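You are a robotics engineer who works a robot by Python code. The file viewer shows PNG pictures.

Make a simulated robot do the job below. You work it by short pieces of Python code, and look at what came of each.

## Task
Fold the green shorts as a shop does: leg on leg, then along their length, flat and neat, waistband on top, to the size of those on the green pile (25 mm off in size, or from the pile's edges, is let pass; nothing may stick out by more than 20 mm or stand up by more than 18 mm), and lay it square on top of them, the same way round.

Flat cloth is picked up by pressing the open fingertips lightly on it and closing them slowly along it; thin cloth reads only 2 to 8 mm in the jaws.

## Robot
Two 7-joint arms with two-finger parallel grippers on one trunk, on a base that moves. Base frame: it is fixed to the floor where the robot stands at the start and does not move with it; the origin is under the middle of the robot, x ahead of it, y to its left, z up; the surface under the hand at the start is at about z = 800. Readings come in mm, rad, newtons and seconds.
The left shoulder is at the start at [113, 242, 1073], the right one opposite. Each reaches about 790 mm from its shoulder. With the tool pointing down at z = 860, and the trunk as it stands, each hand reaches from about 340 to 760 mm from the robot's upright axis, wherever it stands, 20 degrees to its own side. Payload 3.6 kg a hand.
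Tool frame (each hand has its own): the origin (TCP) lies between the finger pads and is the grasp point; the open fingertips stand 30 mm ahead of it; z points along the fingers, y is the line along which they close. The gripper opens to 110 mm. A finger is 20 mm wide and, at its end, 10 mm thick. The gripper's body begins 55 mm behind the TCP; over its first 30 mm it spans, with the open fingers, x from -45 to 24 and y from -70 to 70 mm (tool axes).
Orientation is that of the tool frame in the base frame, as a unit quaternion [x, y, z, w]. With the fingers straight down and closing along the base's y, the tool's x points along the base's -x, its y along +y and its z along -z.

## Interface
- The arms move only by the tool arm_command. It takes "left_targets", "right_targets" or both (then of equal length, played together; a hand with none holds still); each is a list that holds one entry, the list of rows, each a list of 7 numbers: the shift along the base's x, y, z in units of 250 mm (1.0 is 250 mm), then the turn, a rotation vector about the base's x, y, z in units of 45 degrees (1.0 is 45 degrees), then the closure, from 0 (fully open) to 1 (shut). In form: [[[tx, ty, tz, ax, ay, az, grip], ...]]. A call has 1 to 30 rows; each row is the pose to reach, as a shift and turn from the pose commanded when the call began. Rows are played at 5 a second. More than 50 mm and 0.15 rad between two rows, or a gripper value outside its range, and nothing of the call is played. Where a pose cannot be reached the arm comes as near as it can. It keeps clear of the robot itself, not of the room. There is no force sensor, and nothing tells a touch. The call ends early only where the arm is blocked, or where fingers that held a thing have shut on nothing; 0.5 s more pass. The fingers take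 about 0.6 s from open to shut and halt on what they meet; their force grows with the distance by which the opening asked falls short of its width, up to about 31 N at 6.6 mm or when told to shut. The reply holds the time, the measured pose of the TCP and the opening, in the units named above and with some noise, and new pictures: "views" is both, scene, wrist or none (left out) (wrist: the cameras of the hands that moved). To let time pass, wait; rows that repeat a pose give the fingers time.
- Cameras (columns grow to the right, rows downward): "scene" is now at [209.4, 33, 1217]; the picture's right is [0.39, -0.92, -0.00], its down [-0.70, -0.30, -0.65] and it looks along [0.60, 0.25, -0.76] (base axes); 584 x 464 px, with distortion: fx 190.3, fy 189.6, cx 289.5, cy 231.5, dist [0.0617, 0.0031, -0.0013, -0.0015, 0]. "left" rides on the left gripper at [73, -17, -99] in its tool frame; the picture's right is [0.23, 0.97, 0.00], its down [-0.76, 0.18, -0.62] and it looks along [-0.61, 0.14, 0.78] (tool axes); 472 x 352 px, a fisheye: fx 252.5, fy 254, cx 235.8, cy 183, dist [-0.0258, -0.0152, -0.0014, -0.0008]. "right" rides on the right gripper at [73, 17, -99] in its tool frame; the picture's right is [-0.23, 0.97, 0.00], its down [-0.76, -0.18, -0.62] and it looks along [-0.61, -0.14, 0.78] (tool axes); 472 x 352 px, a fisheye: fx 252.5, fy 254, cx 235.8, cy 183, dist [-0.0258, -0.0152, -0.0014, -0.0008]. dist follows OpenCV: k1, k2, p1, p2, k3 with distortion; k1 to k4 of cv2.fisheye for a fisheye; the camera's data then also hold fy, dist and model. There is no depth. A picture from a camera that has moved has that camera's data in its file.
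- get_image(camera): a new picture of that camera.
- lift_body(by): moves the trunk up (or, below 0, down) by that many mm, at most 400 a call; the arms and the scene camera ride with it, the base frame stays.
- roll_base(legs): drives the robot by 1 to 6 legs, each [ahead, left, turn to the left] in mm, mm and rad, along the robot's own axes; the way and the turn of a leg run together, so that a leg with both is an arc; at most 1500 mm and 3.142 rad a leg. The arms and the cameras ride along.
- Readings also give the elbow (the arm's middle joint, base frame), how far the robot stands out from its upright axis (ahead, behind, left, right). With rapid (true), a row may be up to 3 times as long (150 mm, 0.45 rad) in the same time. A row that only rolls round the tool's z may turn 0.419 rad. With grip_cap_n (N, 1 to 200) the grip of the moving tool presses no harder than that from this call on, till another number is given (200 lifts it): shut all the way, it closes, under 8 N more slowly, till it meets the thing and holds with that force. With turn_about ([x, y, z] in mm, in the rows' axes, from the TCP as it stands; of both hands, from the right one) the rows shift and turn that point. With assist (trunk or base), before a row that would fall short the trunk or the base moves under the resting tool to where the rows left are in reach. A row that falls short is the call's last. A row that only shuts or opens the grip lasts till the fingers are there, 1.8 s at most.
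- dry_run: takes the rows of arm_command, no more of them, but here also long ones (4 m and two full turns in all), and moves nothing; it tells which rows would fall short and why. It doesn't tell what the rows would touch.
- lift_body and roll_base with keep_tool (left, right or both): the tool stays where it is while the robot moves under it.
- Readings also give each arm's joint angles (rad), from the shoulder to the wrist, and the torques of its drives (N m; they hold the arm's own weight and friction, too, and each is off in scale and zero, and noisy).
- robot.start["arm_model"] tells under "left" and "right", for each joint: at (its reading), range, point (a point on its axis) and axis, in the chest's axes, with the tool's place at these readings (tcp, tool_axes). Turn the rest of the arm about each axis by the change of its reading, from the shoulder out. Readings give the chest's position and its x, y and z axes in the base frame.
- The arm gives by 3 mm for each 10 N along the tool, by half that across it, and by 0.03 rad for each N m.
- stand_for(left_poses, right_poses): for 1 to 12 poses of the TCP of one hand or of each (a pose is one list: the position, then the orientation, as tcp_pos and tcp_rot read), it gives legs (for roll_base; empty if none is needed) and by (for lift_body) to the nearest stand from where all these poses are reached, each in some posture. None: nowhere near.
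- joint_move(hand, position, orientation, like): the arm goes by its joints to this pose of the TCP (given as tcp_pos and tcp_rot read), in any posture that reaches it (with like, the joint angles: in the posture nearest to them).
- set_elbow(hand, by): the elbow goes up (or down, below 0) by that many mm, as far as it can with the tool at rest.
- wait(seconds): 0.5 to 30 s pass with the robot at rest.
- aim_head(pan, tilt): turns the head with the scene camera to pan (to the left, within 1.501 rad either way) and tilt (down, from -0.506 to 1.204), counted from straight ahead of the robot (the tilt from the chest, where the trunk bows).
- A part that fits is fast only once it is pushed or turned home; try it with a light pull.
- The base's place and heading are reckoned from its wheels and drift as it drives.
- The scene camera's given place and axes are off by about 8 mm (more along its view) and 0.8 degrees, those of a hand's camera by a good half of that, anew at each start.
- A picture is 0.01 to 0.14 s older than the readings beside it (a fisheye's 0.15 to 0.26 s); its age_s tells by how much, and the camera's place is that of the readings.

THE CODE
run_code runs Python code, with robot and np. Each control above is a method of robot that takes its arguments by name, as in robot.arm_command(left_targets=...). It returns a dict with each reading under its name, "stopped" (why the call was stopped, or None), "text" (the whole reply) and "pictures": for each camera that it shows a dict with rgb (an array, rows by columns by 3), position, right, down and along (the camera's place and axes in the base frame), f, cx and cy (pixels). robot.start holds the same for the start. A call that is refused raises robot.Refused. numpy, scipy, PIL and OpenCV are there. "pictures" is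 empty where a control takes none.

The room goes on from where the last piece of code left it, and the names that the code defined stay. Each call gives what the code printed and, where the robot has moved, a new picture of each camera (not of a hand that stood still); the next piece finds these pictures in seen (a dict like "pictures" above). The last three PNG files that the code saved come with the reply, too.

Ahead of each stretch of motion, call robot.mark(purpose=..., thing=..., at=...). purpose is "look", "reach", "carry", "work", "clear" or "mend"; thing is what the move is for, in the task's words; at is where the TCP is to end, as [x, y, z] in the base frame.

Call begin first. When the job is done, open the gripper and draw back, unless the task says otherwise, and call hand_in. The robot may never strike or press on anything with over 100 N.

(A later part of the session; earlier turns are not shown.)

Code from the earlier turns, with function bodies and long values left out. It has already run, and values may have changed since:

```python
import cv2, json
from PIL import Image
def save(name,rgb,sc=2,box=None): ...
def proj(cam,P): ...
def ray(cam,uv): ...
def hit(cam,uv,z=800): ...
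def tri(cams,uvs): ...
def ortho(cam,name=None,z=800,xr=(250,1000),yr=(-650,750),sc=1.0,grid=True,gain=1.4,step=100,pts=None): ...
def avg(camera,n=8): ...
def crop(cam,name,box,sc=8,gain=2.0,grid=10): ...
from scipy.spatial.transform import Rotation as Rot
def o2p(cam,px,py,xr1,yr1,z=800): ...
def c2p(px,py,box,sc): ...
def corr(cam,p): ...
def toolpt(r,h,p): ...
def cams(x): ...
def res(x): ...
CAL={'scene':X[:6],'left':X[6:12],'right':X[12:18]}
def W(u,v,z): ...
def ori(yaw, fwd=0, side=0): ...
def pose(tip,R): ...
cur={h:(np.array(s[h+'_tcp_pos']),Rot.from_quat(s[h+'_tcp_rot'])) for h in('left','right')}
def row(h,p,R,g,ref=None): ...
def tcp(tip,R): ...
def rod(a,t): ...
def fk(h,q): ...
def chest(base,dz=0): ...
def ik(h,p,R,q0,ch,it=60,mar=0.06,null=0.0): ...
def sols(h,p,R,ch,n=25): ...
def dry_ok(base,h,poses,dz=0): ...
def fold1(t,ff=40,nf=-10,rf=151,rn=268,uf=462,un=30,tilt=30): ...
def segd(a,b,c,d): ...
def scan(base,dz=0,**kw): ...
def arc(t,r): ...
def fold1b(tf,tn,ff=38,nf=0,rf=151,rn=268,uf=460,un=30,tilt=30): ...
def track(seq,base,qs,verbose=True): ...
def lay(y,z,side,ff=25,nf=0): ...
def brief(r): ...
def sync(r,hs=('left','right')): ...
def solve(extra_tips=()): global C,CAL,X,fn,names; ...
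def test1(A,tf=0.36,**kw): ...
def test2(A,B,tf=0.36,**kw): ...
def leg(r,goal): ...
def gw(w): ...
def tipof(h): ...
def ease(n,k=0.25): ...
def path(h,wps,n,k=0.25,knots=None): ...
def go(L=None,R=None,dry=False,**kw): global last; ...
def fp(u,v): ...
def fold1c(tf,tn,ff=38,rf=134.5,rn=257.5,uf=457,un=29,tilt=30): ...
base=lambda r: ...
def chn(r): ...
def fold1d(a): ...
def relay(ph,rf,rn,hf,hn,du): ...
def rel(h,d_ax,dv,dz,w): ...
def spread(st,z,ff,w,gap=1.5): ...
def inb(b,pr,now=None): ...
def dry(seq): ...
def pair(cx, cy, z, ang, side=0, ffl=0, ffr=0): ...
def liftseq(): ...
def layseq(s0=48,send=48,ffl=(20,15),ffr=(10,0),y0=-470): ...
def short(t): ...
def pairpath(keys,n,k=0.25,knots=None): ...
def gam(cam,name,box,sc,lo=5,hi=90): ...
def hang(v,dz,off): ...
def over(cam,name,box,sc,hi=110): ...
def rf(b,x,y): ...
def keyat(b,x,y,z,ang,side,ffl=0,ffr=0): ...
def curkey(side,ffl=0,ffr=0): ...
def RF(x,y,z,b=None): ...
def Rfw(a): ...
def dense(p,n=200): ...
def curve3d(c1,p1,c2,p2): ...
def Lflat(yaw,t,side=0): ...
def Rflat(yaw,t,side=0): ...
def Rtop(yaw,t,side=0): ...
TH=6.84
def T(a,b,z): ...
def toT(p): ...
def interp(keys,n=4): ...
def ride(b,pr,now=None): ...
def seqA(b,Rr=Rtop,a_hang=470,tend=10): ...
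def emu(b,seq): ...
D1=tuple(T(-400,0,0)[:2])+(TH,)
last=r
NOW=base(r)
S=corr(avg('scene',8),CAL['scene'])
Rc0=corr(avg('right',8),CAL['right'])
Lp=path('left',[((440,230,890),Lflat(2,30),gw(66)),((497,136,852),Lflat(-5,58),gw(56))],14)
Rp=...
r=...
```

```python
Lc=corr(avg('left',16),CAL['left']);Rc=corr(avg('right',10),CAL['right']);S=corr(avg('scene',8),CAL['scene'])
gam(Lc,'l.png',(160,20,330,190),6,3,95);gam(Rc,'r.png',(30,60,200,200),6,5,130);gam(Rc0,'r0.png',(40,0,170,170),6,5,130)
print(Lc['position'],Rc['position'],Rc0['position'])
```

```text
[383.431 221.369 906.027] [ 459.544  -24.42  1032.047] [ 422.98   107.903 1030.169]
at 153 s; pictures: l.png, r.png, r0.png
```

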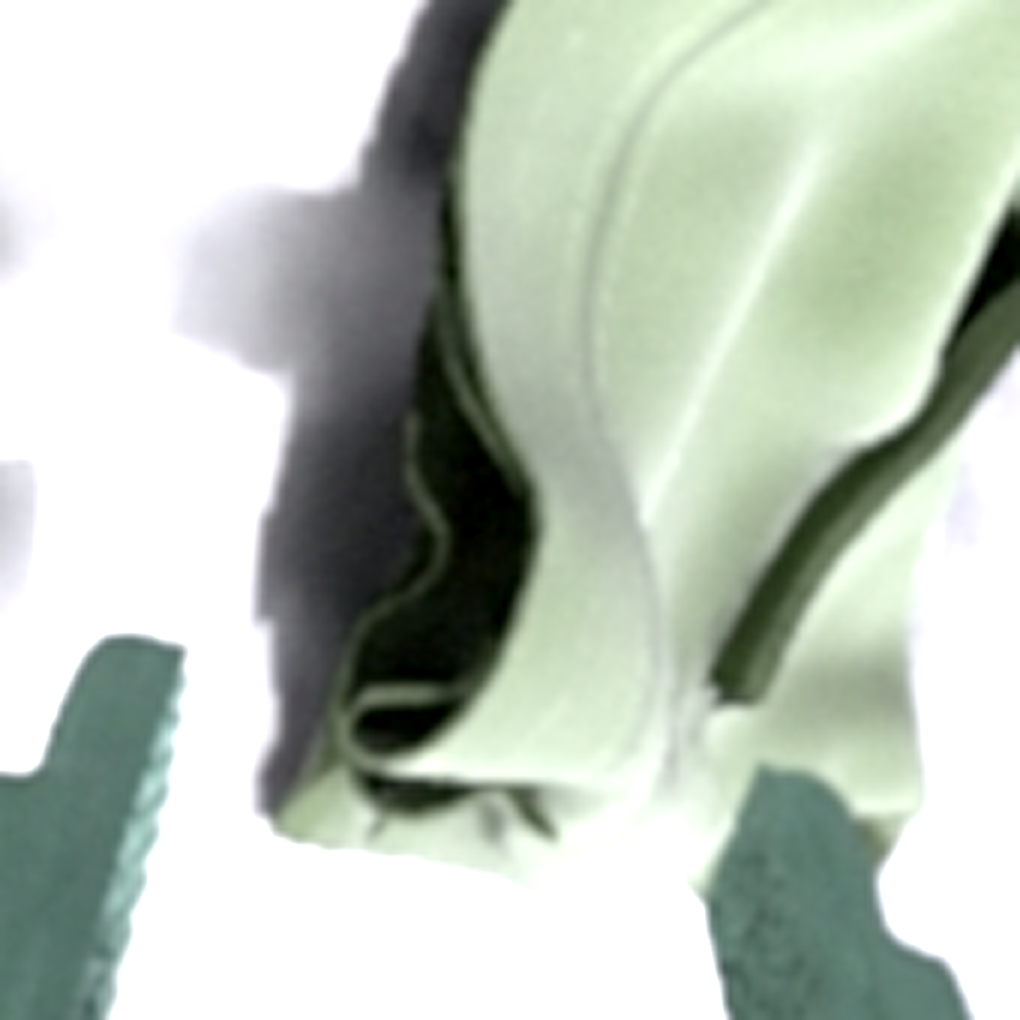

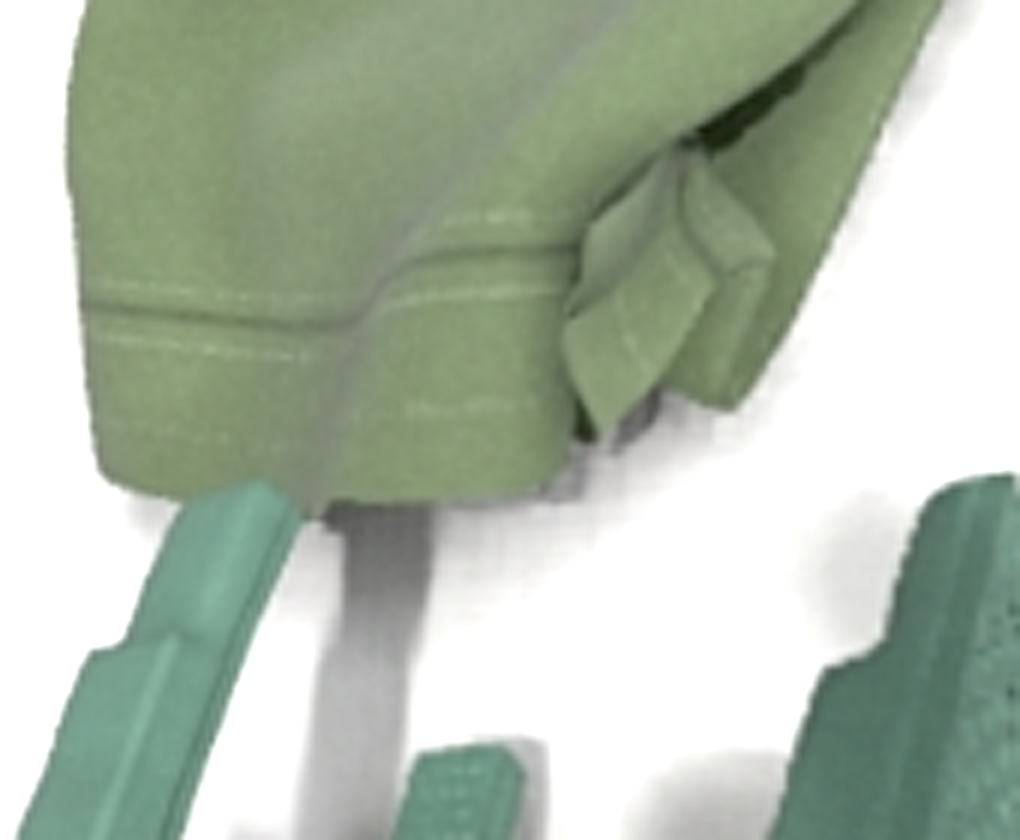

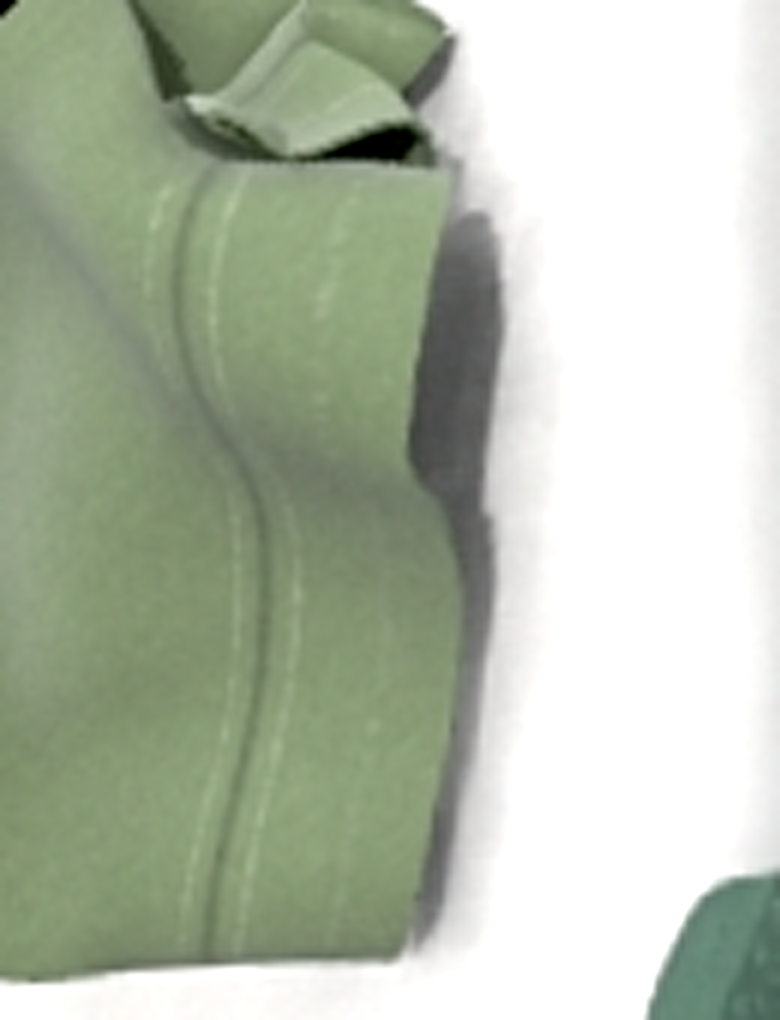

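```python
def finger(tip,R,w,sgn,L=45):
    P=[]
    for zz in(0,-L):
        P.append([np.asarray(tip,float)+R.apply([x,sgn*y,zz]) for x,y in((-10,w/2),(10,w/2),(10,w/2+10),(-10,w/2+10))])
    return np.array(P)
def overlay(cam,name,box,sc,lo,hi,fing=[],pts=[],rot=0):
    a=cv2.resize(cam['f32'][box[1]:box[3],box[0]:box[2]],None,fx=sc,fy=sc,interpolation=cv2.INTER_CUBIC)
    im=np.ascontiguousarray((np.clip((a-lo)/(hi-lo),0,1)**0.7*255).astype(np.uint8))
    px=lambda P:((proj(cam,np.array(P,float))-np.array(box[:2])+0.5)*sc-0.5).astype(np.int32)
    for F,c in fing:
        a,b=px(F[0]),px(F[1]);cv2.polylines(im,[a],True,c,2)
        for i in range(4):cv2.line(im,tuple(map(int,a[i])),tuple(map(int,b[i])),c,1)
    for p in pts: cv2.circle(im,tuple(map(int,px([p])[0])),4,(255,0,255),-1)
    Image.fromarray(np.ascontiguousarray(np.rot90(im,rot))).save(name)
Rg=Lflat(-5,58);t0=tipof('left')
old=[(522,112,829),(523,124,834),(523,124,843),(526,139,836),(530,155,833),(530,155,843),(531,186,823),(542,200,810),(554,225,810),(526,108,820),(534,82,802)]
F=[(finger(t0,Rg,57,s),(255,0,0)) for s in(1,-1)]+[(finger((555,131,842),Rg,57,s),(0,0,255)) for s in(1,-1)]
overlay(Lc,'l.png',(160,20,330,190),6,2,70,F,old,1);overlay(Rc,'r.png',(30,60,200,200),6,5,130,F,old);overlay(Rc0,'r0.png',(40,0,170,170),6,5,130,F,old)
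```

```text
at 153 s; pictures: l.png, r.png, r0.png
```

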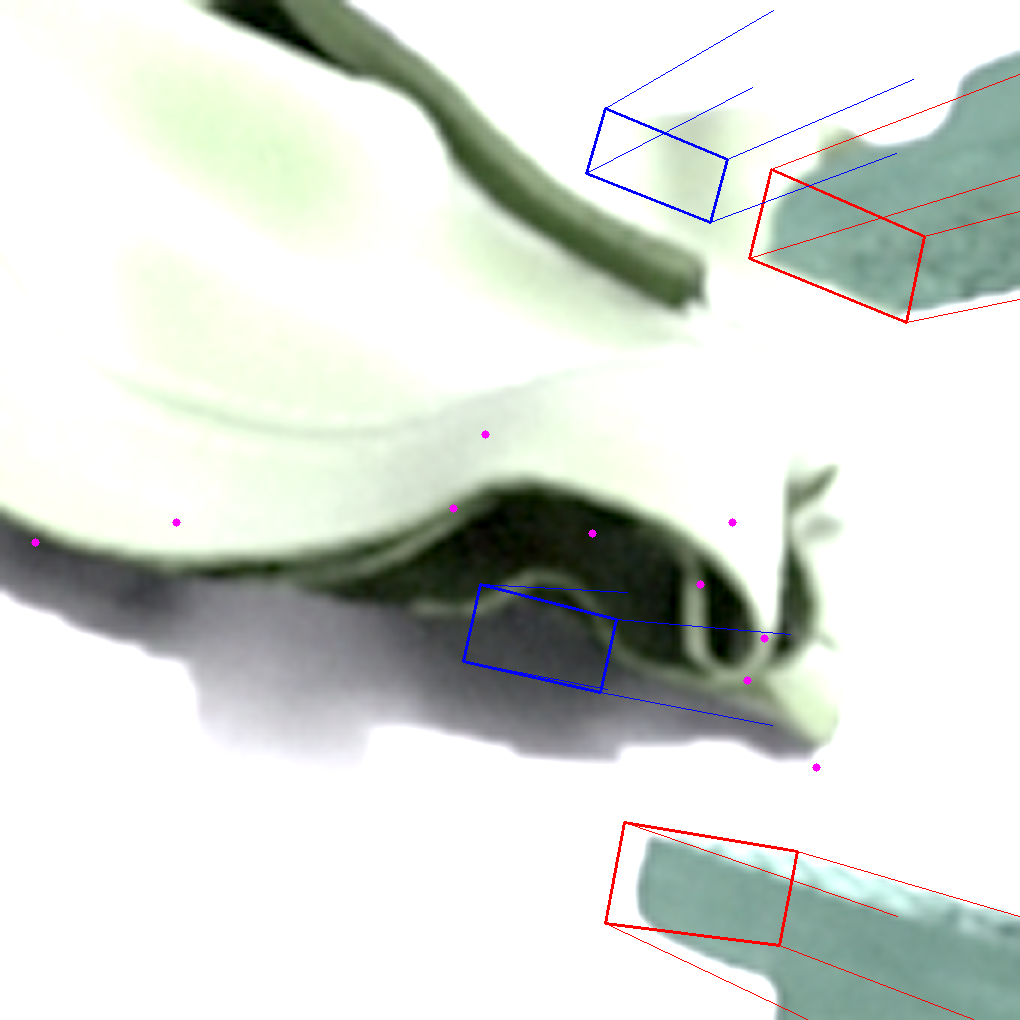

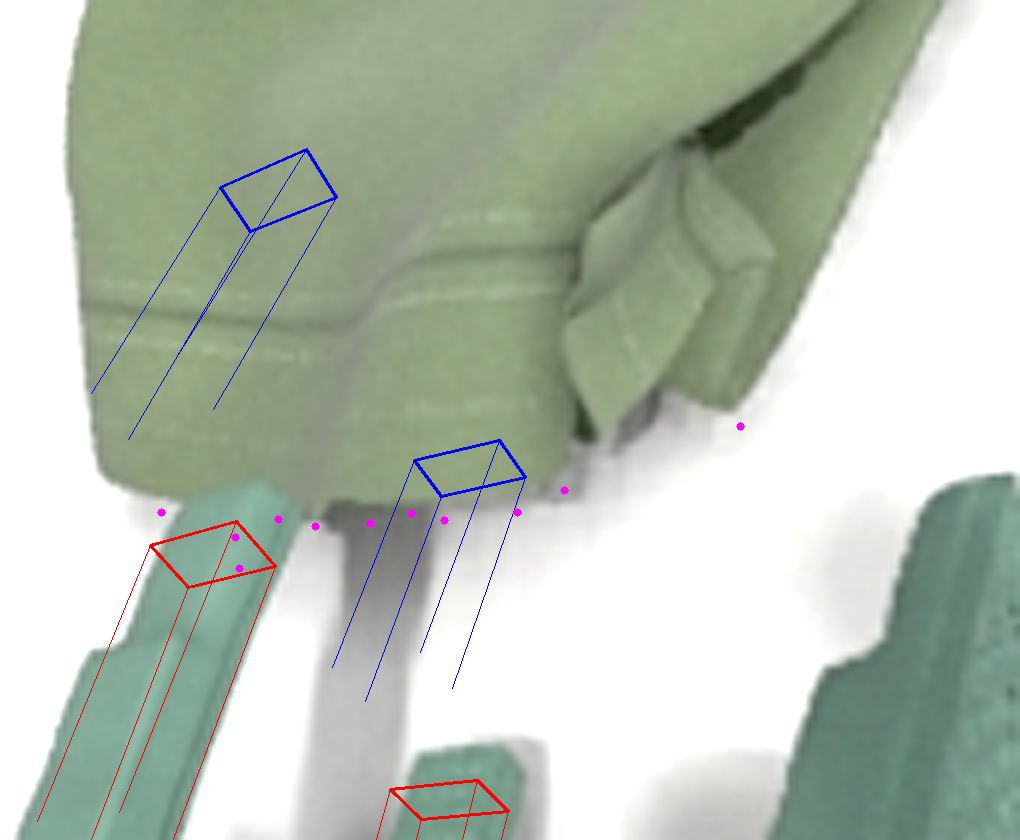

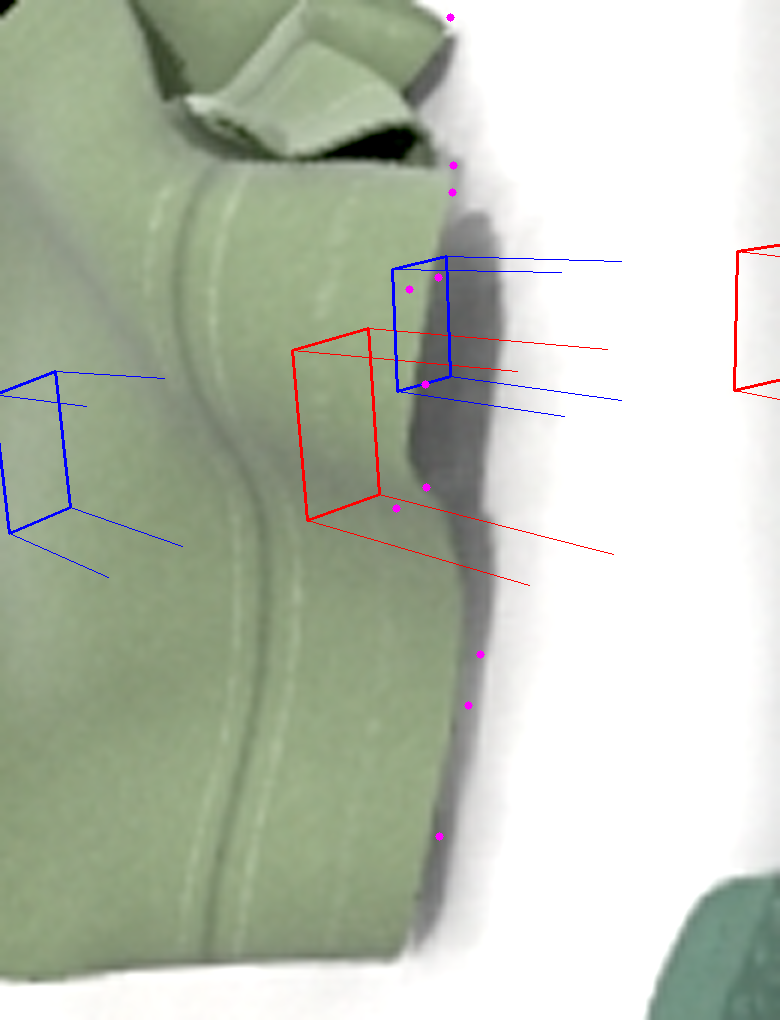

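```python
def unrot(p,box,sc):   # pixel in the picture turned by rot=1 -> camera pixel
    W_=(box[2]-box[0])*sc;return c2p(W_-1-p[1],p[0],box,sc)
bl=(160,20,330,190);br=(30,60,200,200)
Rs=dict(Rc);Rs['position']=Rc['position']+np.array([-7,4.5,0])
eL=[unrot(p,bl,6) for p in[(250,558),(380,540),(440,510),(500,480),(560,482),(620,503),(680,535),(730,580),(760,630)]]
eR=[c2p(*p,br,6) for p in[(100,470),(150,492),(250,512),(315,518),(335,503),(420,500),(500,492),(550,478),(570,450)]]
print(curve3d(Lc,eL,Rs,eR).round(1))
print('B edge on z planes')
for p in[(830,735),(770,690),(690,680),(630,655),(590,600),(545,573),(490,603),(420,607)]:
    print(p,[hit(Lc,[unrot(p,bl,6)],z)[0,:2].round().tolist() for z in(803,810,817,824)])
print('table under B bump',[hit(Lc,[unrot(p,bl,6)],801)[0,:2].round().tolist() for p in[(545,590),(545,620)]])
print('inner panel',[[ (Lc['position']+ray(Lc,[unrot(p,bl,6)])[0]*(x-Lc['position'][0])/ray(Lc,[unrot(p,bl,6)])[0][0]).round().tolist() for x in(528,535)] for p in[(690,555),(693,640),(730,675)]])
```

```text
[[530.9 176.2 820.4   0. ]
 [526.2 163.6 828.8   0. ]
 [524.2 159.1 835.2   0.1]
 [522.4 154.7 841.4   0.1]
 [521.5 148.2 843.2   0. ]
 [521.  140.3 842.7   0. ]
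 [519.3 132.3 841.4   0. ]
 [518.2 123.8 837.8   0.1]
 [518.4 116.2 831.9   0. ]]
B edge on z planes
(830, 735) [[542.0, 76.0], [531.0, 86.0], [520.0, 96.0], [509.0, 106.0]]
(770, 690) [[552.0, 82.0], [541.0, 92.0], [529.0, 101.0], [518.0, 111.0]]
(690, 680) [[551.0, 98.0], [539.0, 106.0], [528.0, 115.0], [517.0, 123.0]]
(630, 655) [[555.0, 107.0], [543.0, 115.0], [532.0, 123.0], [520.0, 130.0]]
(590, 600) [[569.0, 109.0], [557.0, 117.0], [544.0, 124.0], [531.0, 132.0]]
(545, 573) [[575.0, 115.0], [562.0, 123.0], [549.0, 130.0], [536.0, 137.0]]
(490, 603) [[562.0, 129.0], [550.0, 135.0], [538.0, 141.0], [526.0, 148.0]]
(420, 607) [[557.0, 142.0], [545.0, 147.0], [533.0, 152.0], [522.0, 158.0]]
table under B bump [[573.0, 115.0], [564.0, 118.0]]
inner panel [[[528.0, 124.0, 835.0], [535.0, 119.0, 831.0]], [[528.0, 117.0, 823.0], [535.0, 112.0, 819.0]], [[528.0, 109.0, 819.0], [535.0, 104.0, 815.0]]]
at 153 s; pictures: none, as the robot has not moved
```

```python
Rg=Lflat(-5,72)
Lp=path('left',[((521,139,856.5),Rg,gw(46)),((557,136,853),Rg,gw(46))],9,knots=[0.42,1])
if go(Lp,None,dry=True):
    robot.mark(purpose='reach',thing='green shorts: upper waistband corner',at=tcp(*Lp[-1][:2]).round().tolist())
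    r=go(Lp,None)
    Lc=corr(avg('left',16),CAL['left']);Rc=corr(avg('right',8),CAL['right'])
    overlay(Lc,'l.png',(140,30,340,230),5,2,80,[],[],1);gam(Rc,'r.png',(30,30,200,200),5,5,130)
```

```text
left max step 9 mm 0.079 rad
every row is in reach
left err [ 1.1 -0.1  0.1] rot err [0.002 0.    0.003] w 46.2 tau [19.48, 0.04, 5.82, -0.47, -0.97, -0.78, -0.08]
stopped: None t 154.9 chest [8.3, 169.4, 1079.4]
at 155 s; pictures: scene, left, l.png, r.png
```

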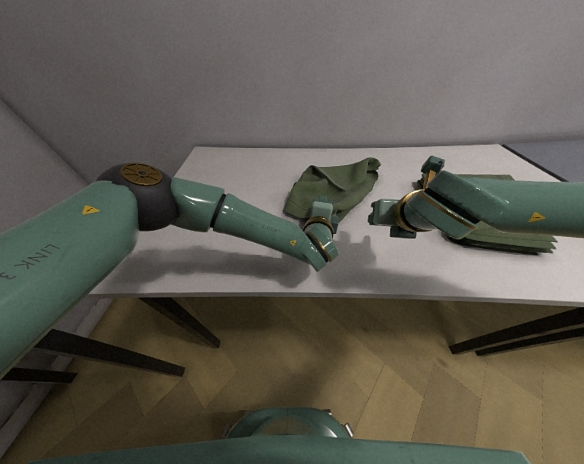

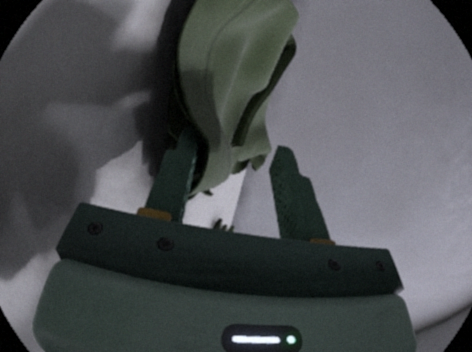

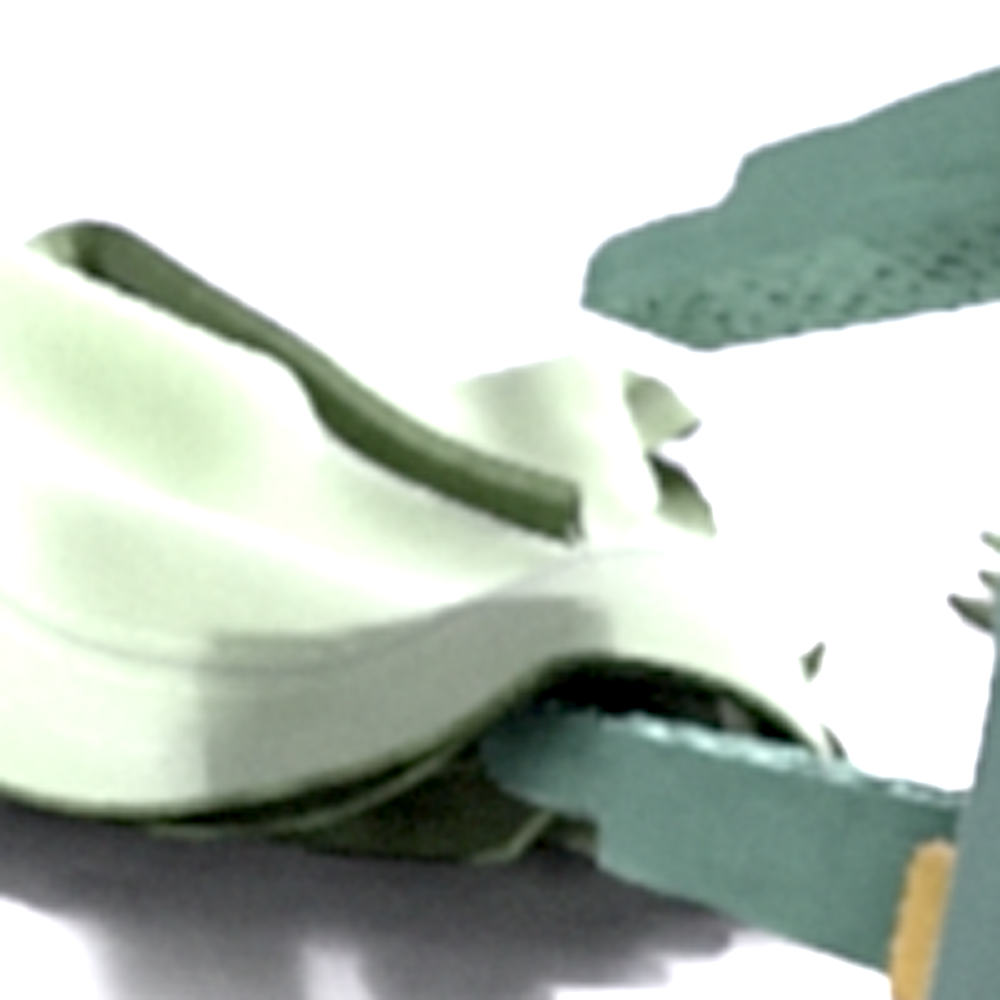

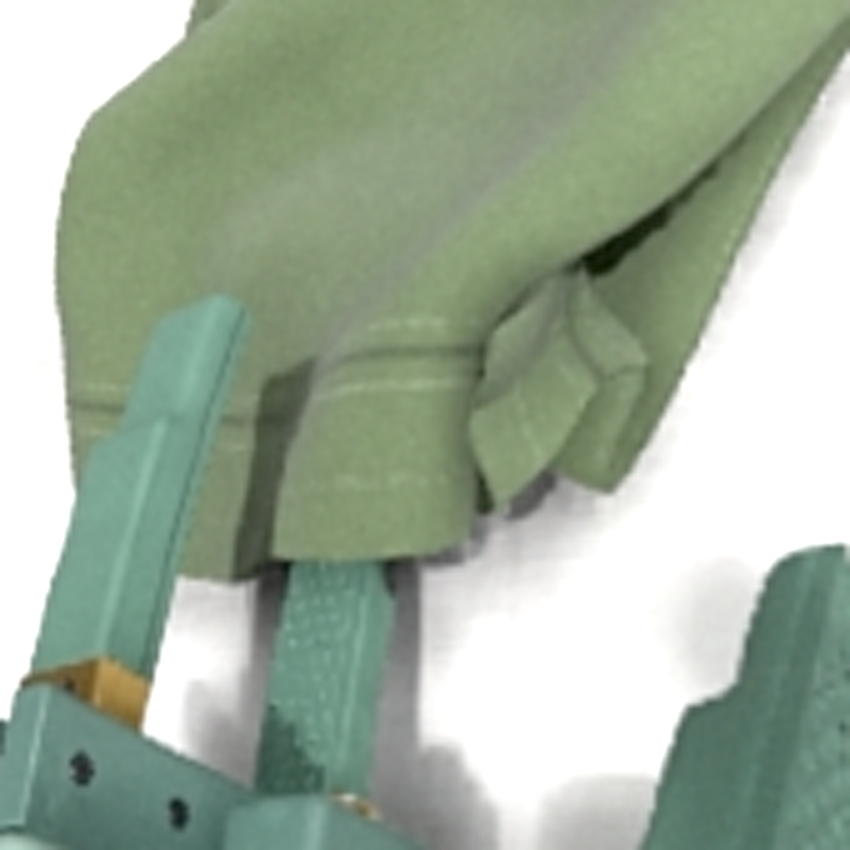

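```python
print(last["left joints allow a turn about the tool's z of"],last['left_joint angles'],last['left_elbow'])
def Lroll(yaw,t,roll,side=0): return ori(yaw,t,side)*Rot.from_euler('z',90+roll,degrees=True)
def seqA2(roll=-180,a_hang=470,tend=10):
    st=[(tipof(h),cur[h][1]) for h in('left','right')];rp=st[1]
    K=[st,[((550,160,930),Lroll(-3,70,roll*0.2)),rp],[((540,270,970),Lroll(0,66,roll*0.6)),rp],[((520,400,920),Lroll(3,60,roll)),((550,92,808),Rtop(0,40))],
       [(T(a_hang-130,160,1100),Lroll(TH,70,roll)),(T(a_hang-130,-172,1100),Rtop(TH,65))],
       [(T(a_hang,160,1280),Lroll(TH,88,roll)),(T(a_hang,-172,1280),Rtop(TH,88))],
       [(T(300,160,1100),Lroll(TH,65,roll)),(T(300,-172,1100),Rtop(TH,65))],
       [(T(130,160,950),Lroll(TH,38,roll)),(T(130,-172,950),Rtop(TH,38))],
       [(T(0,160,815),Lroll(TH,tend,roll)),(T(-15,-172,810),Rtop(TH,tend))]]
    return interp(K,3)
for roll in(-179,-150):
    print(roll,dry(seqA2(roll)))
qs=[last['left_joint angles'],last['right_joint angles']]
_=track(seqA2(-179),NOW,qs)
```

```text
[4.363, -3.491] [1.806, -0.056, -2.04, 1.583, 0.654, -1.571, 0.88] [307.9, 408.9, 1052.9]
-179 left hand would fall short: row 15 (row 15: joint 3, 7 at its end (1 is at the shoulder); short by 25.0 mm and 0.035 rad; another posture of the arm reaches the last pose; with assist the robot looks for a place from which the rows are in reach)
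right hand would fall short: row 24 (row 24: joint 4 at its end (1 is at the shoulder); short by 22.0 mm and 0.052 rad; the last pose is in reach with the trunk moved by 50.0 mm; with assist the robot looks for a place from which the rows are in reach)
-150 left hand would fall short: row 20, 21, 22, 23, 24 (row 20: joint 7 at its end (1 is at the shoulder); short by 13.0 mm and 0.035 rad; another posture of the arm reaches the last pose; with assist the robot looks for a place from which the rows are in reach)
right hand would fall short: row 24 (row 24: joint 4 at its end (1 is at the shoulder); short by 22.0 mm and 0.052 rad; the last pose is in reach with the trunk moved by 50.0 mm; with assist the robot looks for a place from which the rows are in reach)
[636 -95] [ 1.5  0.1 -1.7  1.6  0.5 -1.7  0.7] e0/0.00 ez980 | [ 547 -238] [ 1.9  1.  -1.7  2.3 -2.8  1.7  1. ] e0/0.00 ez1083 159
[635 -86] [ 1.4  0.1 -1.4  1.7  0.5 -1.7  0.7] e0/0.00 ez943 | [ 547 -238] [ 1.9  1.  -1.7  2.3 -2.8  1.7  1. ] e0/0.00 ez1083 168
[633 -78] [ 1.3  0.1 -1.3  1.8  0.5 -1.8  0.8] e0/0.00 ez924 | [ 547 -238] [ 1.9  1.  -1.7  2.3 -2.8  1.7  1. ] e0/0.00 ez1082 176
[635 -41] [ 1.2  0.1 -1.1  1.8  0.4 -1.8  1. ] e0/0.00 ez893 | [ 547 -238] [ 1.9  1.  -1.7  2.3 -2.8  1.7  1. ] e0/0.00 ez1082 210
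[636  -5] [ 1.1  0.1 -0.9  1.9  0.4 -1.9  1.3] e0/0.00 ez870 | [ 547 -238] [ 1.9  1.  -1.7  2.3 -2.8  1.7  1. ] e0/0.00 ez1082 244
[638  32] [ 1.   0.  -0.7  2.   0.5 -1.9  1.5] e0/0.00 ez854 | [ 547 -238] [ 1.9  1.  -1.7  2.3 -2.8  1.7  1. ] e0/0.00 ez1082 280
[637  76] [ 0.9  0.  -0.5  2.1  0.4 -1.9  1.7] e0/0.00 ez829 | [ 573 -208] [ 1.9  0.9 -1.9  2.2 -2.8  1.6  1.2] e0/0.00 ez1089 283
[636 120] [ 0.8 -0.  -0.4  2.1  0.4 -1.9  2. ] e0/0.00 ez811 | [ 599 -177] [ 1.9  0.7 -1.9  2.1 -2.8  1.5  1.2] e0/0.00 ez1086 291
[635 164] [ 0.7 -0.1 -0.2  2.1  0.5 -1.9  2.2] e0/0.00 ez803 | [ 625 -146] [ 1.9  0.6 -2.   1.9 -2.8  1.5  1.3] e0/0.00 ez1077 302
[669 159] [ 0.9 -0.1 -0.2  2.   0.5 -1.9  2.2] e0/0.00 ez837 | [ 661 -158] [ 2.   0.6 -1.9  1.9 -2.8  1.5  1.2] e0/0.00 ez1118 311
[703 154] [ 1.1 -0.1 -0.2  1.9  0.4 -1.9  2.2] e0/0.00 ez879 | [ 698 -170] [ 2.1  0.7 -1.8  1.8 -2.7  1.4  1. ] e0/0.00 ez1145 321
[737 150] [ 1.2 -0.1 -0.2  1.7  0.4 -1.8  2.2] e0/0.00 ez927 | [ 734 -182] [ 2.2  0.7 -1.7  1.7 -2.7  1.3  0.9] e0/0.00 ez1165 331
[781 149] [ 1.4 -0.1 -0.2  1.5  0.4 -1.6  2.2] e0/0.00 ez976 | [ 777 -183] [ 2.2  0.6 -1.7  1.5 -2.7  1.2  0.9] e0/0.00 ez1174 331
[824 149] [ 1.6 -0.1 -0.2  1.2  0.3 -1.3  2.2] e0/0.00 ez1034 | [ 821 -183] [ 2.2  0.5 -1.6  1.2 -2.7  1.   0.8] e0/0.00 ez1184 331
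[867 148] [ 1.9 -0.1 -0.2  0.7  0.2 -1.   2.1] e0/0.00 ez1114 | [ 864 -184] [ 2.2  0.3 -1.6  0.8 -2.6  0.8  0.8] e0/0.00 ez1195 331
[811 149] [ 1.6 -0.1 -0.2  1.2  0.3 -1.4  2.2] e0/0.00 ez1030 | [ 807 -183] [ 2.3  0.5 -1.7  1.3 -2.7  1.   0.9] e0/0.00 ez1191 331
[754 149] [ 1.4 -0.1 -0.1  1.6  0.4 -1.8  2.2] e0/0.00 ez974 | [ 751 -182] [ 2.3  0.6 -1.7  1.6 -2.7  1.3  0.9] e0/0.00 ez1179 331
[697 150] [ 1.2 -0.2 -0.1  1.8  0.5 -2.1  2.3] e0/0.00 ez928 | [ 694 -182] [ 2.2  0.7 -1.7  1.9 -2.7  1.4  0.9] e0/0.00 ez1167 331
[641 151] [ 1.1 -0.4 -0.   2.   0.5 -2.4  2.3] e0/0.00 ez905 | [ 637 -181] [ 2.2  0.8 -1.7  2.1 -2.7  1.6  0.9] e0/0.00 ez1161 330
[584 151] [ 1.  -0.4 -0.1  2.2  0.8 -2.8  2.7] e4/0.01 ez874 | [ 581 -181] [ 2.2  0.8 -1.7  2.2 -2.6  1.7  0.9] e0/0.00 ez1152 330
[527 152] [ 0.7 -0.4 -0.2  2.3  0.8 -2.8  2.7] e26/0.08 ez830 | [ 524 -180] [ 2.2  0.9 -1.7  2.4 -2.6  1.7  1. ] e0/0.00 ez1140 328
[484 152] [ 0.5 -0.4 -0.2  2.4  0.8 -2.8  2.7] e39/0.12 ez804 | [ 476 -180] [ 2.1  0.9 -1.8  2.4 -2.5  1.8  1.1] e0/0.00 ez1124 326
[441 153] [ 0.3 -0.4 -0.3  2.4  0.7 -2.8  2.7] e46/0.15 ez789 | [ 427 -179] [ 2.   0.9 -1.8  2.5 -2.5  1.7  1.1] e2/0.00 ez1103 324
[397 153] [ 0.2 -0.4 -0.3  2.5  0.7 -2.8  2.7] e48/0.16 ez784 | [ 379 -179] [ 1.9  0.9 -1.8  2.5 -2.4  1.7  1.1] e8/0.02 ez1077 322
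at 155 s; pictures: scene
```

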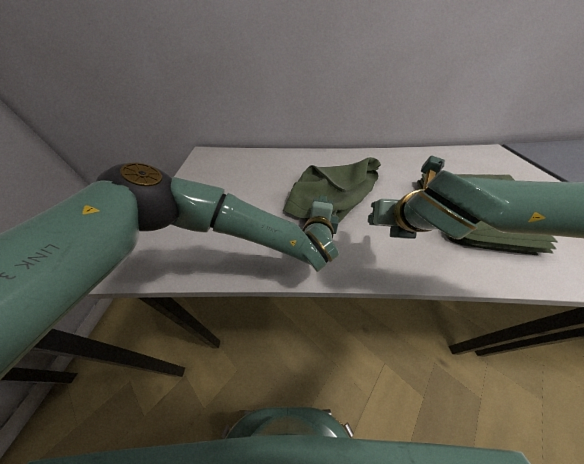

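```python
pw=np.array([497,141,866.]);Rw0=Lroll(-5,72,0)
Lp=path('left',[((525,139,857),Rw0,gw(46)),(pw,Rw0,gw(46))],5)
rolls=179*np.array([.06,.17,.30,.43,.56,.69,.82,.94,1.0])
Lp+=[(pw,Lroll(-5,72,a),gw(46)) for a in rolls]
Rp=path('right',[((490,-55,890),cur['right'][1],gw(44))],5);Rp+=[Rp[-1]]*len(rolls)
if go(Lp,Rp,dry=True):
    robot.mark(purpose='mend',thing='green shorts: upper waistband corner, hand rolled so that it can turn the band over',at=tcp(*Lp[-1][:2]).round().tolist())
    r=go(Lp,Rp);print(r['left_joint angles'],r['left_elbow'])
    Lc=corr(avg('left',16),CAL['left']);Rc=corr(avg('right',8),CAL['right'])
    edgeA=[(530.9,176.2,820.4),(526.2,163.6,828.8),(524.2,159.1,835.2),(522.4,154.7,841.4),(521.5,148.2,843.2),(521,140.3,842.7),(519.3,132.3,841.4),(518.2,123.8,837.8),(518.4,116.2,831.9)]
    Rg=Lroll(-5,72,180)
    F=[(finger(tipof('left'),cur['left'][1],46,s),(255,0,0)) for s in(1,-1)]+[(finger((557,136,853),Rg,46,s),(0,0,255)) for s in(1,-1)]
    overlay(Lc,'l.png',(150,20,320,190),6,2,80,F,edgeA,3);overlay(Rc,'r.png',(0,40,170,210),6,5,130,F,edgeA)
```

```text
left max step 16 mm 0.406 rad
right max step 11 mm 0.000 rad
every row is in reach
left err [-0.3 -0.1 -0.2] rot err [ 0.002 -0.002 -0.006] w 46.2 tau [16.77, 1.82, 5.07, -1.57, -0.75, -0.88, 0.06]
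right err [ 0.5  0.2 -0.7] rot err [-0.001 -0.002 -0.003] w 43.1 tau [9.67, -1.46, 5.71, -0.27, -0.49, -0.51, 0.08]
stopped: None t 158.2 chest [8.0, 169.4, 1079.8]
[2.009, -0.129, -2.194, 1.838, 0.874, -1.765, -1.915] [305.1, 387.9, 1112.1]
at 158 s; pictures: scene, right, left, l.png, r.png
```

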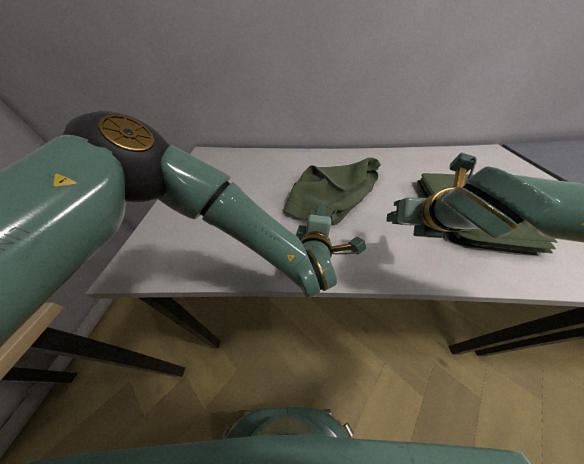

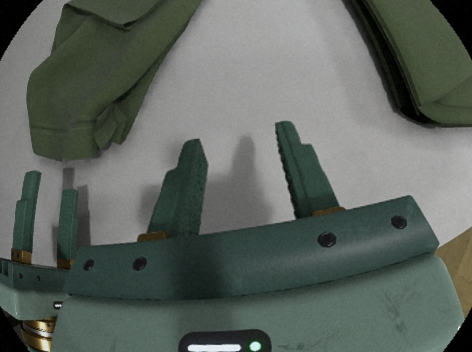

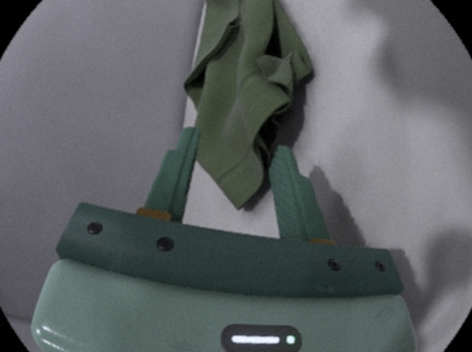

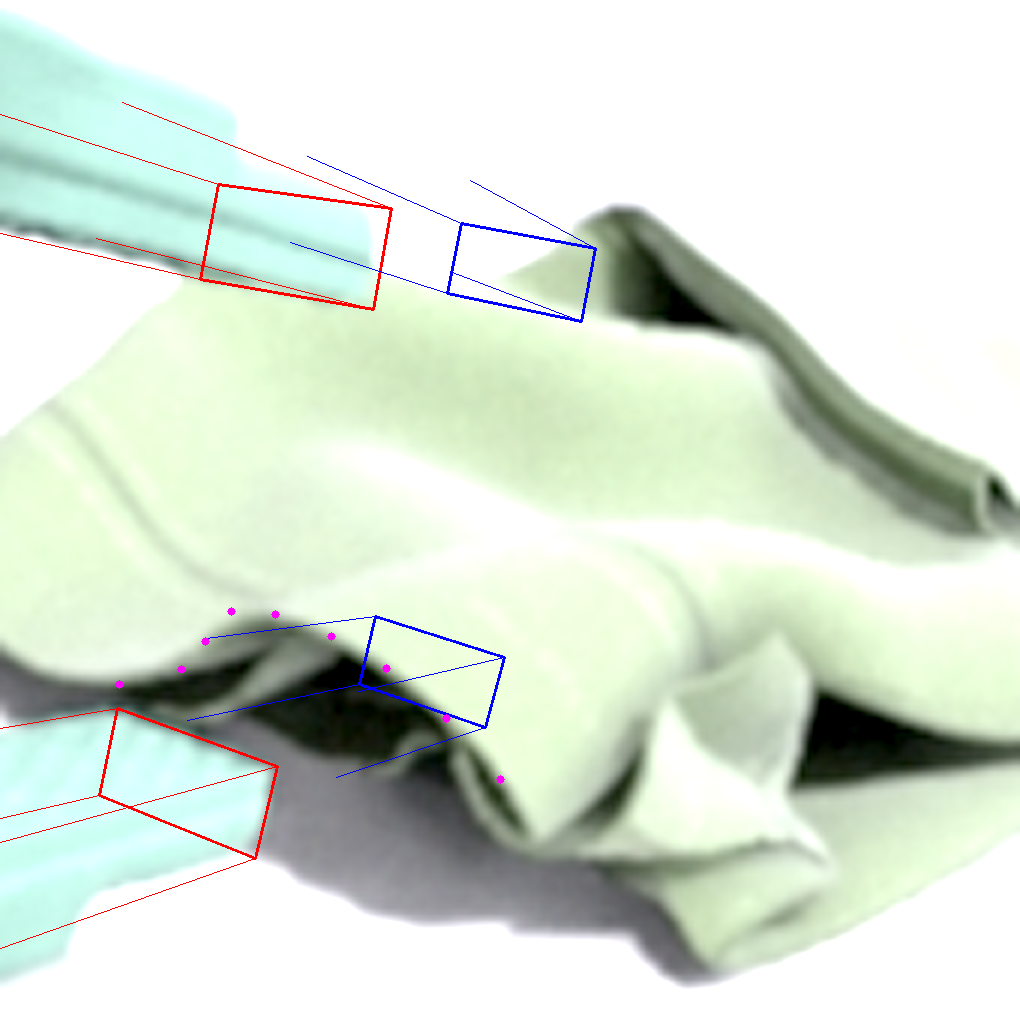

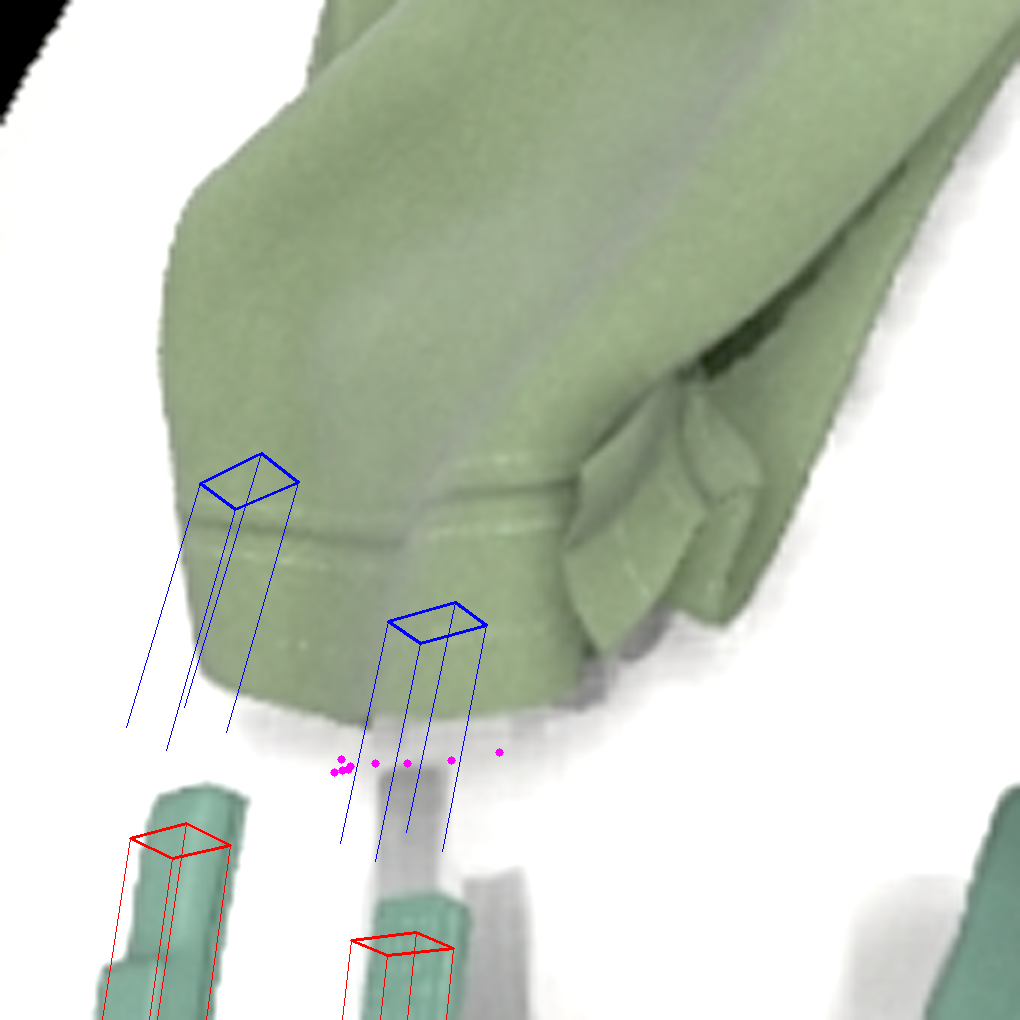

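```python
Rg=Lroll(-5,72,180)
Lp=path('left',[((521,139,855.5),Rg,gw(46)),((558,135.5,852),Rg,gw(46))],8,knots=[0.42,1])
Lp+=[(np.array([558,135.5,852])+t*np.array([-3,0,-14]),Rg,gw(46)*(1-t)+t) for t in(.25,.5,.75,1,1)]
robot.mark(purpose='reach',thing='green shorts: upper waistband corner',at=tcp(*Lp[-1][:2]).round().tolist())
r=go(Lp,None)
Lp=path('left',[((553,150,885),Lroll(-5,72,165),1.0)],5)
robot.mark(purpose='mend',thing='green shorts: open the waistband out',at=tcp(*Lp[-1][:2]).round().tolist())
r=go(Lp,None)
Lc=corr(avg('left',16),CAL['left']);Rc=corr(avg('right',8),CAL['right'])
overlay(Lc,'l.png',(130,0,380,250),4,2,110,[],[],3);gam(Rc,'r.png',(0,20,200,220),5,5,130)
```

```text
left err [ 0.5 -0.4 -0.5] rot err [-0.     0.001  0.001] w 3.6 tau [18.43, -0.14, 5.2, -1.53, -0.9, -0.93, 0.04]
stopped: None t 160.9 chest [8.3, 169.6, 1079.5]
left err [ 0.7  0.3 -0.3] rot err [0.    0.001 0.   ] w 3.6 tau [19.37, 1.05, 5.93, -1.14, -0.99, -0.76, -0.05]
stopped: None t 162.4 chest [8.4, 169.6, 1079.4]
at 162 s; pictures: scene, left, l.png, r.png
```

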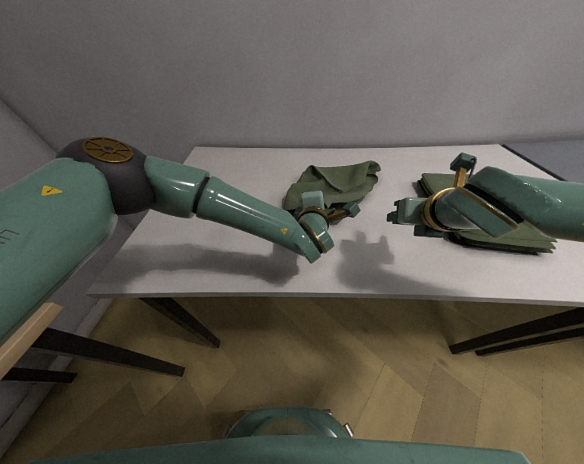

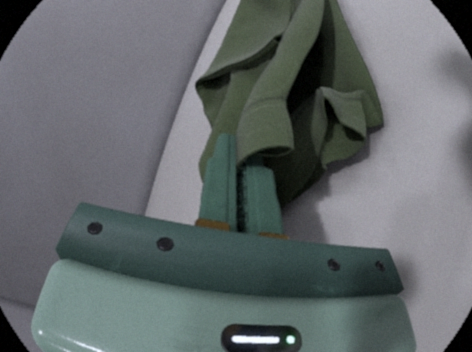

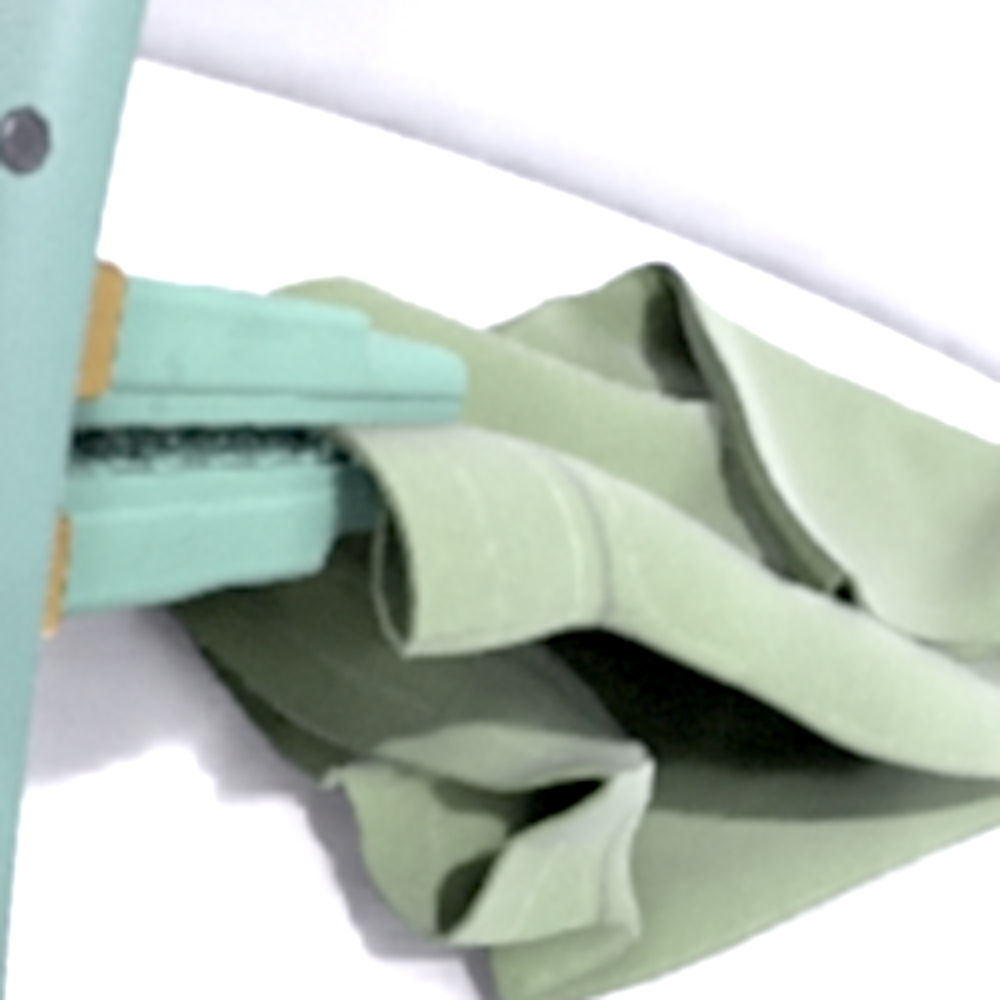

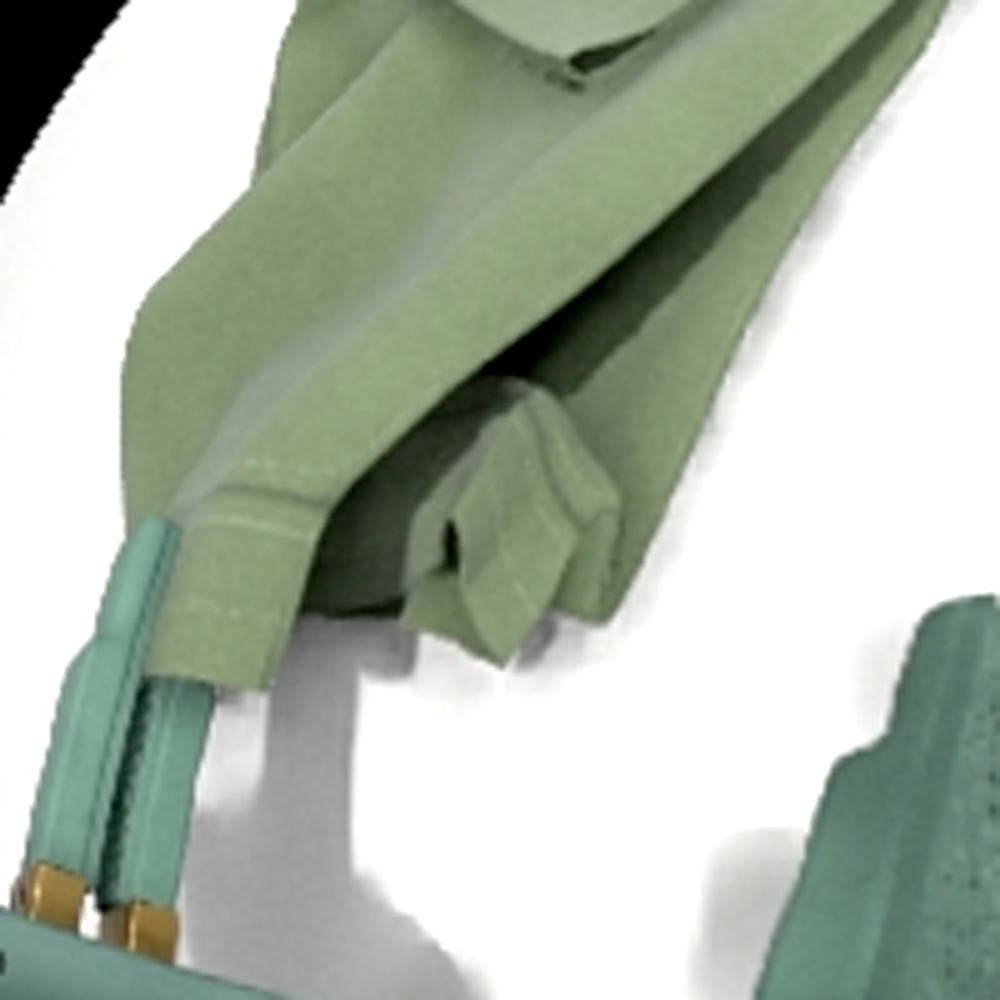

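```python
Lp=path('left',[((545,225,955),Lroll(-1,70,95),1.0),((530,330,935),Lroll(3,66,10),1.0)],22)
Rp=path('right',[((492,-40,890),cur['right'][1],gw(44)),((510,60,875),Rtop(-5,40),gw(50))],22,knots=[0.35,1])
if go(Lp,Rp,dry=True):
    robot.mark(purpose='mend',thing='green shorts: open the waistband out',at=tcp(*Lp[-1][:2]).round().tolist())
    r=go(Lp,Rp);print(r['left_joint angles'],r['left_elbow'],r['right_joint angles'])
    Lc=corr(avg('left',16),CAL['left']);Rc=corr(avg('right',10),CAL['right']);S=corr(avg('scene',8),CAL['scene'])
    gam(S,'s.png',(180,110,420,270),4,5,150);gam(Rc,'r.png',(100,0,340,200),5,5,130)
```

```text
left max step 13 mm 0.168 rad
right max step 11 mm 0.007 rad
every row is in reach
Traceback (most recent call last):
  File "code82", line 6, in <module>
    r=go(Lp,Rp);print(r['left_joint angles'],r['left_elbow'],r['right_joint angles'])
  File "code24", line 25, in go
    r=robot.arm_command(**a,**kw);last=r
Refused: row 12 steps farther than a row can; nothing moved
at 162 s; pictures: scene
```

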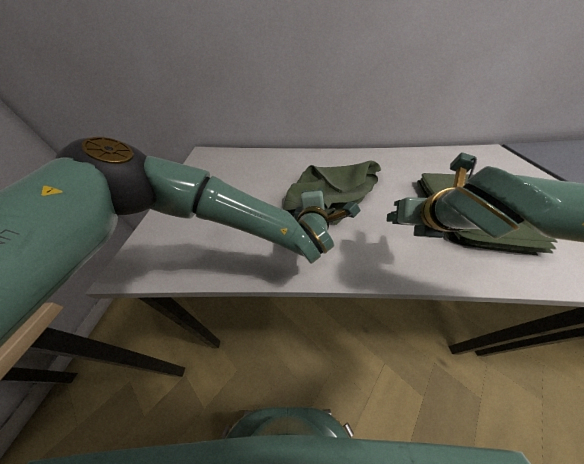

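```python
Lp=path('left',[((545,225,955),Lroll(-1,70,88),1.0),((530,330,935),Lroll(3,66,10),1.0)],24)
Rp=path('right',[((492,-40,890),cur['right'][1],gw(44)),((510,60,875),Rtop(-5,40),gw(50))],24,knots=[0.35,1])
if go(Lp,Rp,dry=True):
    robot.mark(purpose='mend',thing='green shorts: open the waistband out',at=tcp(*Lp[-1][:2]).round().tolist())
    r=go(Lp,Rp);print(r['left_joint angles'],r['left_elbow'],r['right_joint angles'])
    Lc=corr(avg('left',16),CAL['left']);Rc=corr(avg('right',10),CAL['right']);S=corr(avg('scene',8),CAL['scene'])
    gam(S,'s.png',(180,110,420,270),4,5,150);gam(Rc,'r.png',(100,0,340,200),5,5,130)
```

```text
left max step 12 mm 0.141 rad
right max step 10 mm 0.007 rad
every row is in reach
left err [ 0.8  0.1 -0.9] rot err [ 0.004 -0.002  0.001] w 3.6 tau [17.33, 0.77, 5.47, 4.19, -1.1, -0.23, -0.06]
right err [ 0.8  0.5 -0.5] rot err [-0.003  0.003 -0.003] w 49.0 tau [12.25, -1.29, 5.73, -0.15, -0.53, -0.23, 0.04]
stopped: None t 168.0 chest [8.2, 169.9, 1079.9]
[1.216, 0.489, -1.061, 2.096, 0.658, -1.831, -0.077] [220.1, 566.1, 920.8] [2.014, 0.674, -1.885, 2.124, -2.782, 1.724, 1.257]
at 168 s; pictures: scene, right, left, s.png, r.png
```

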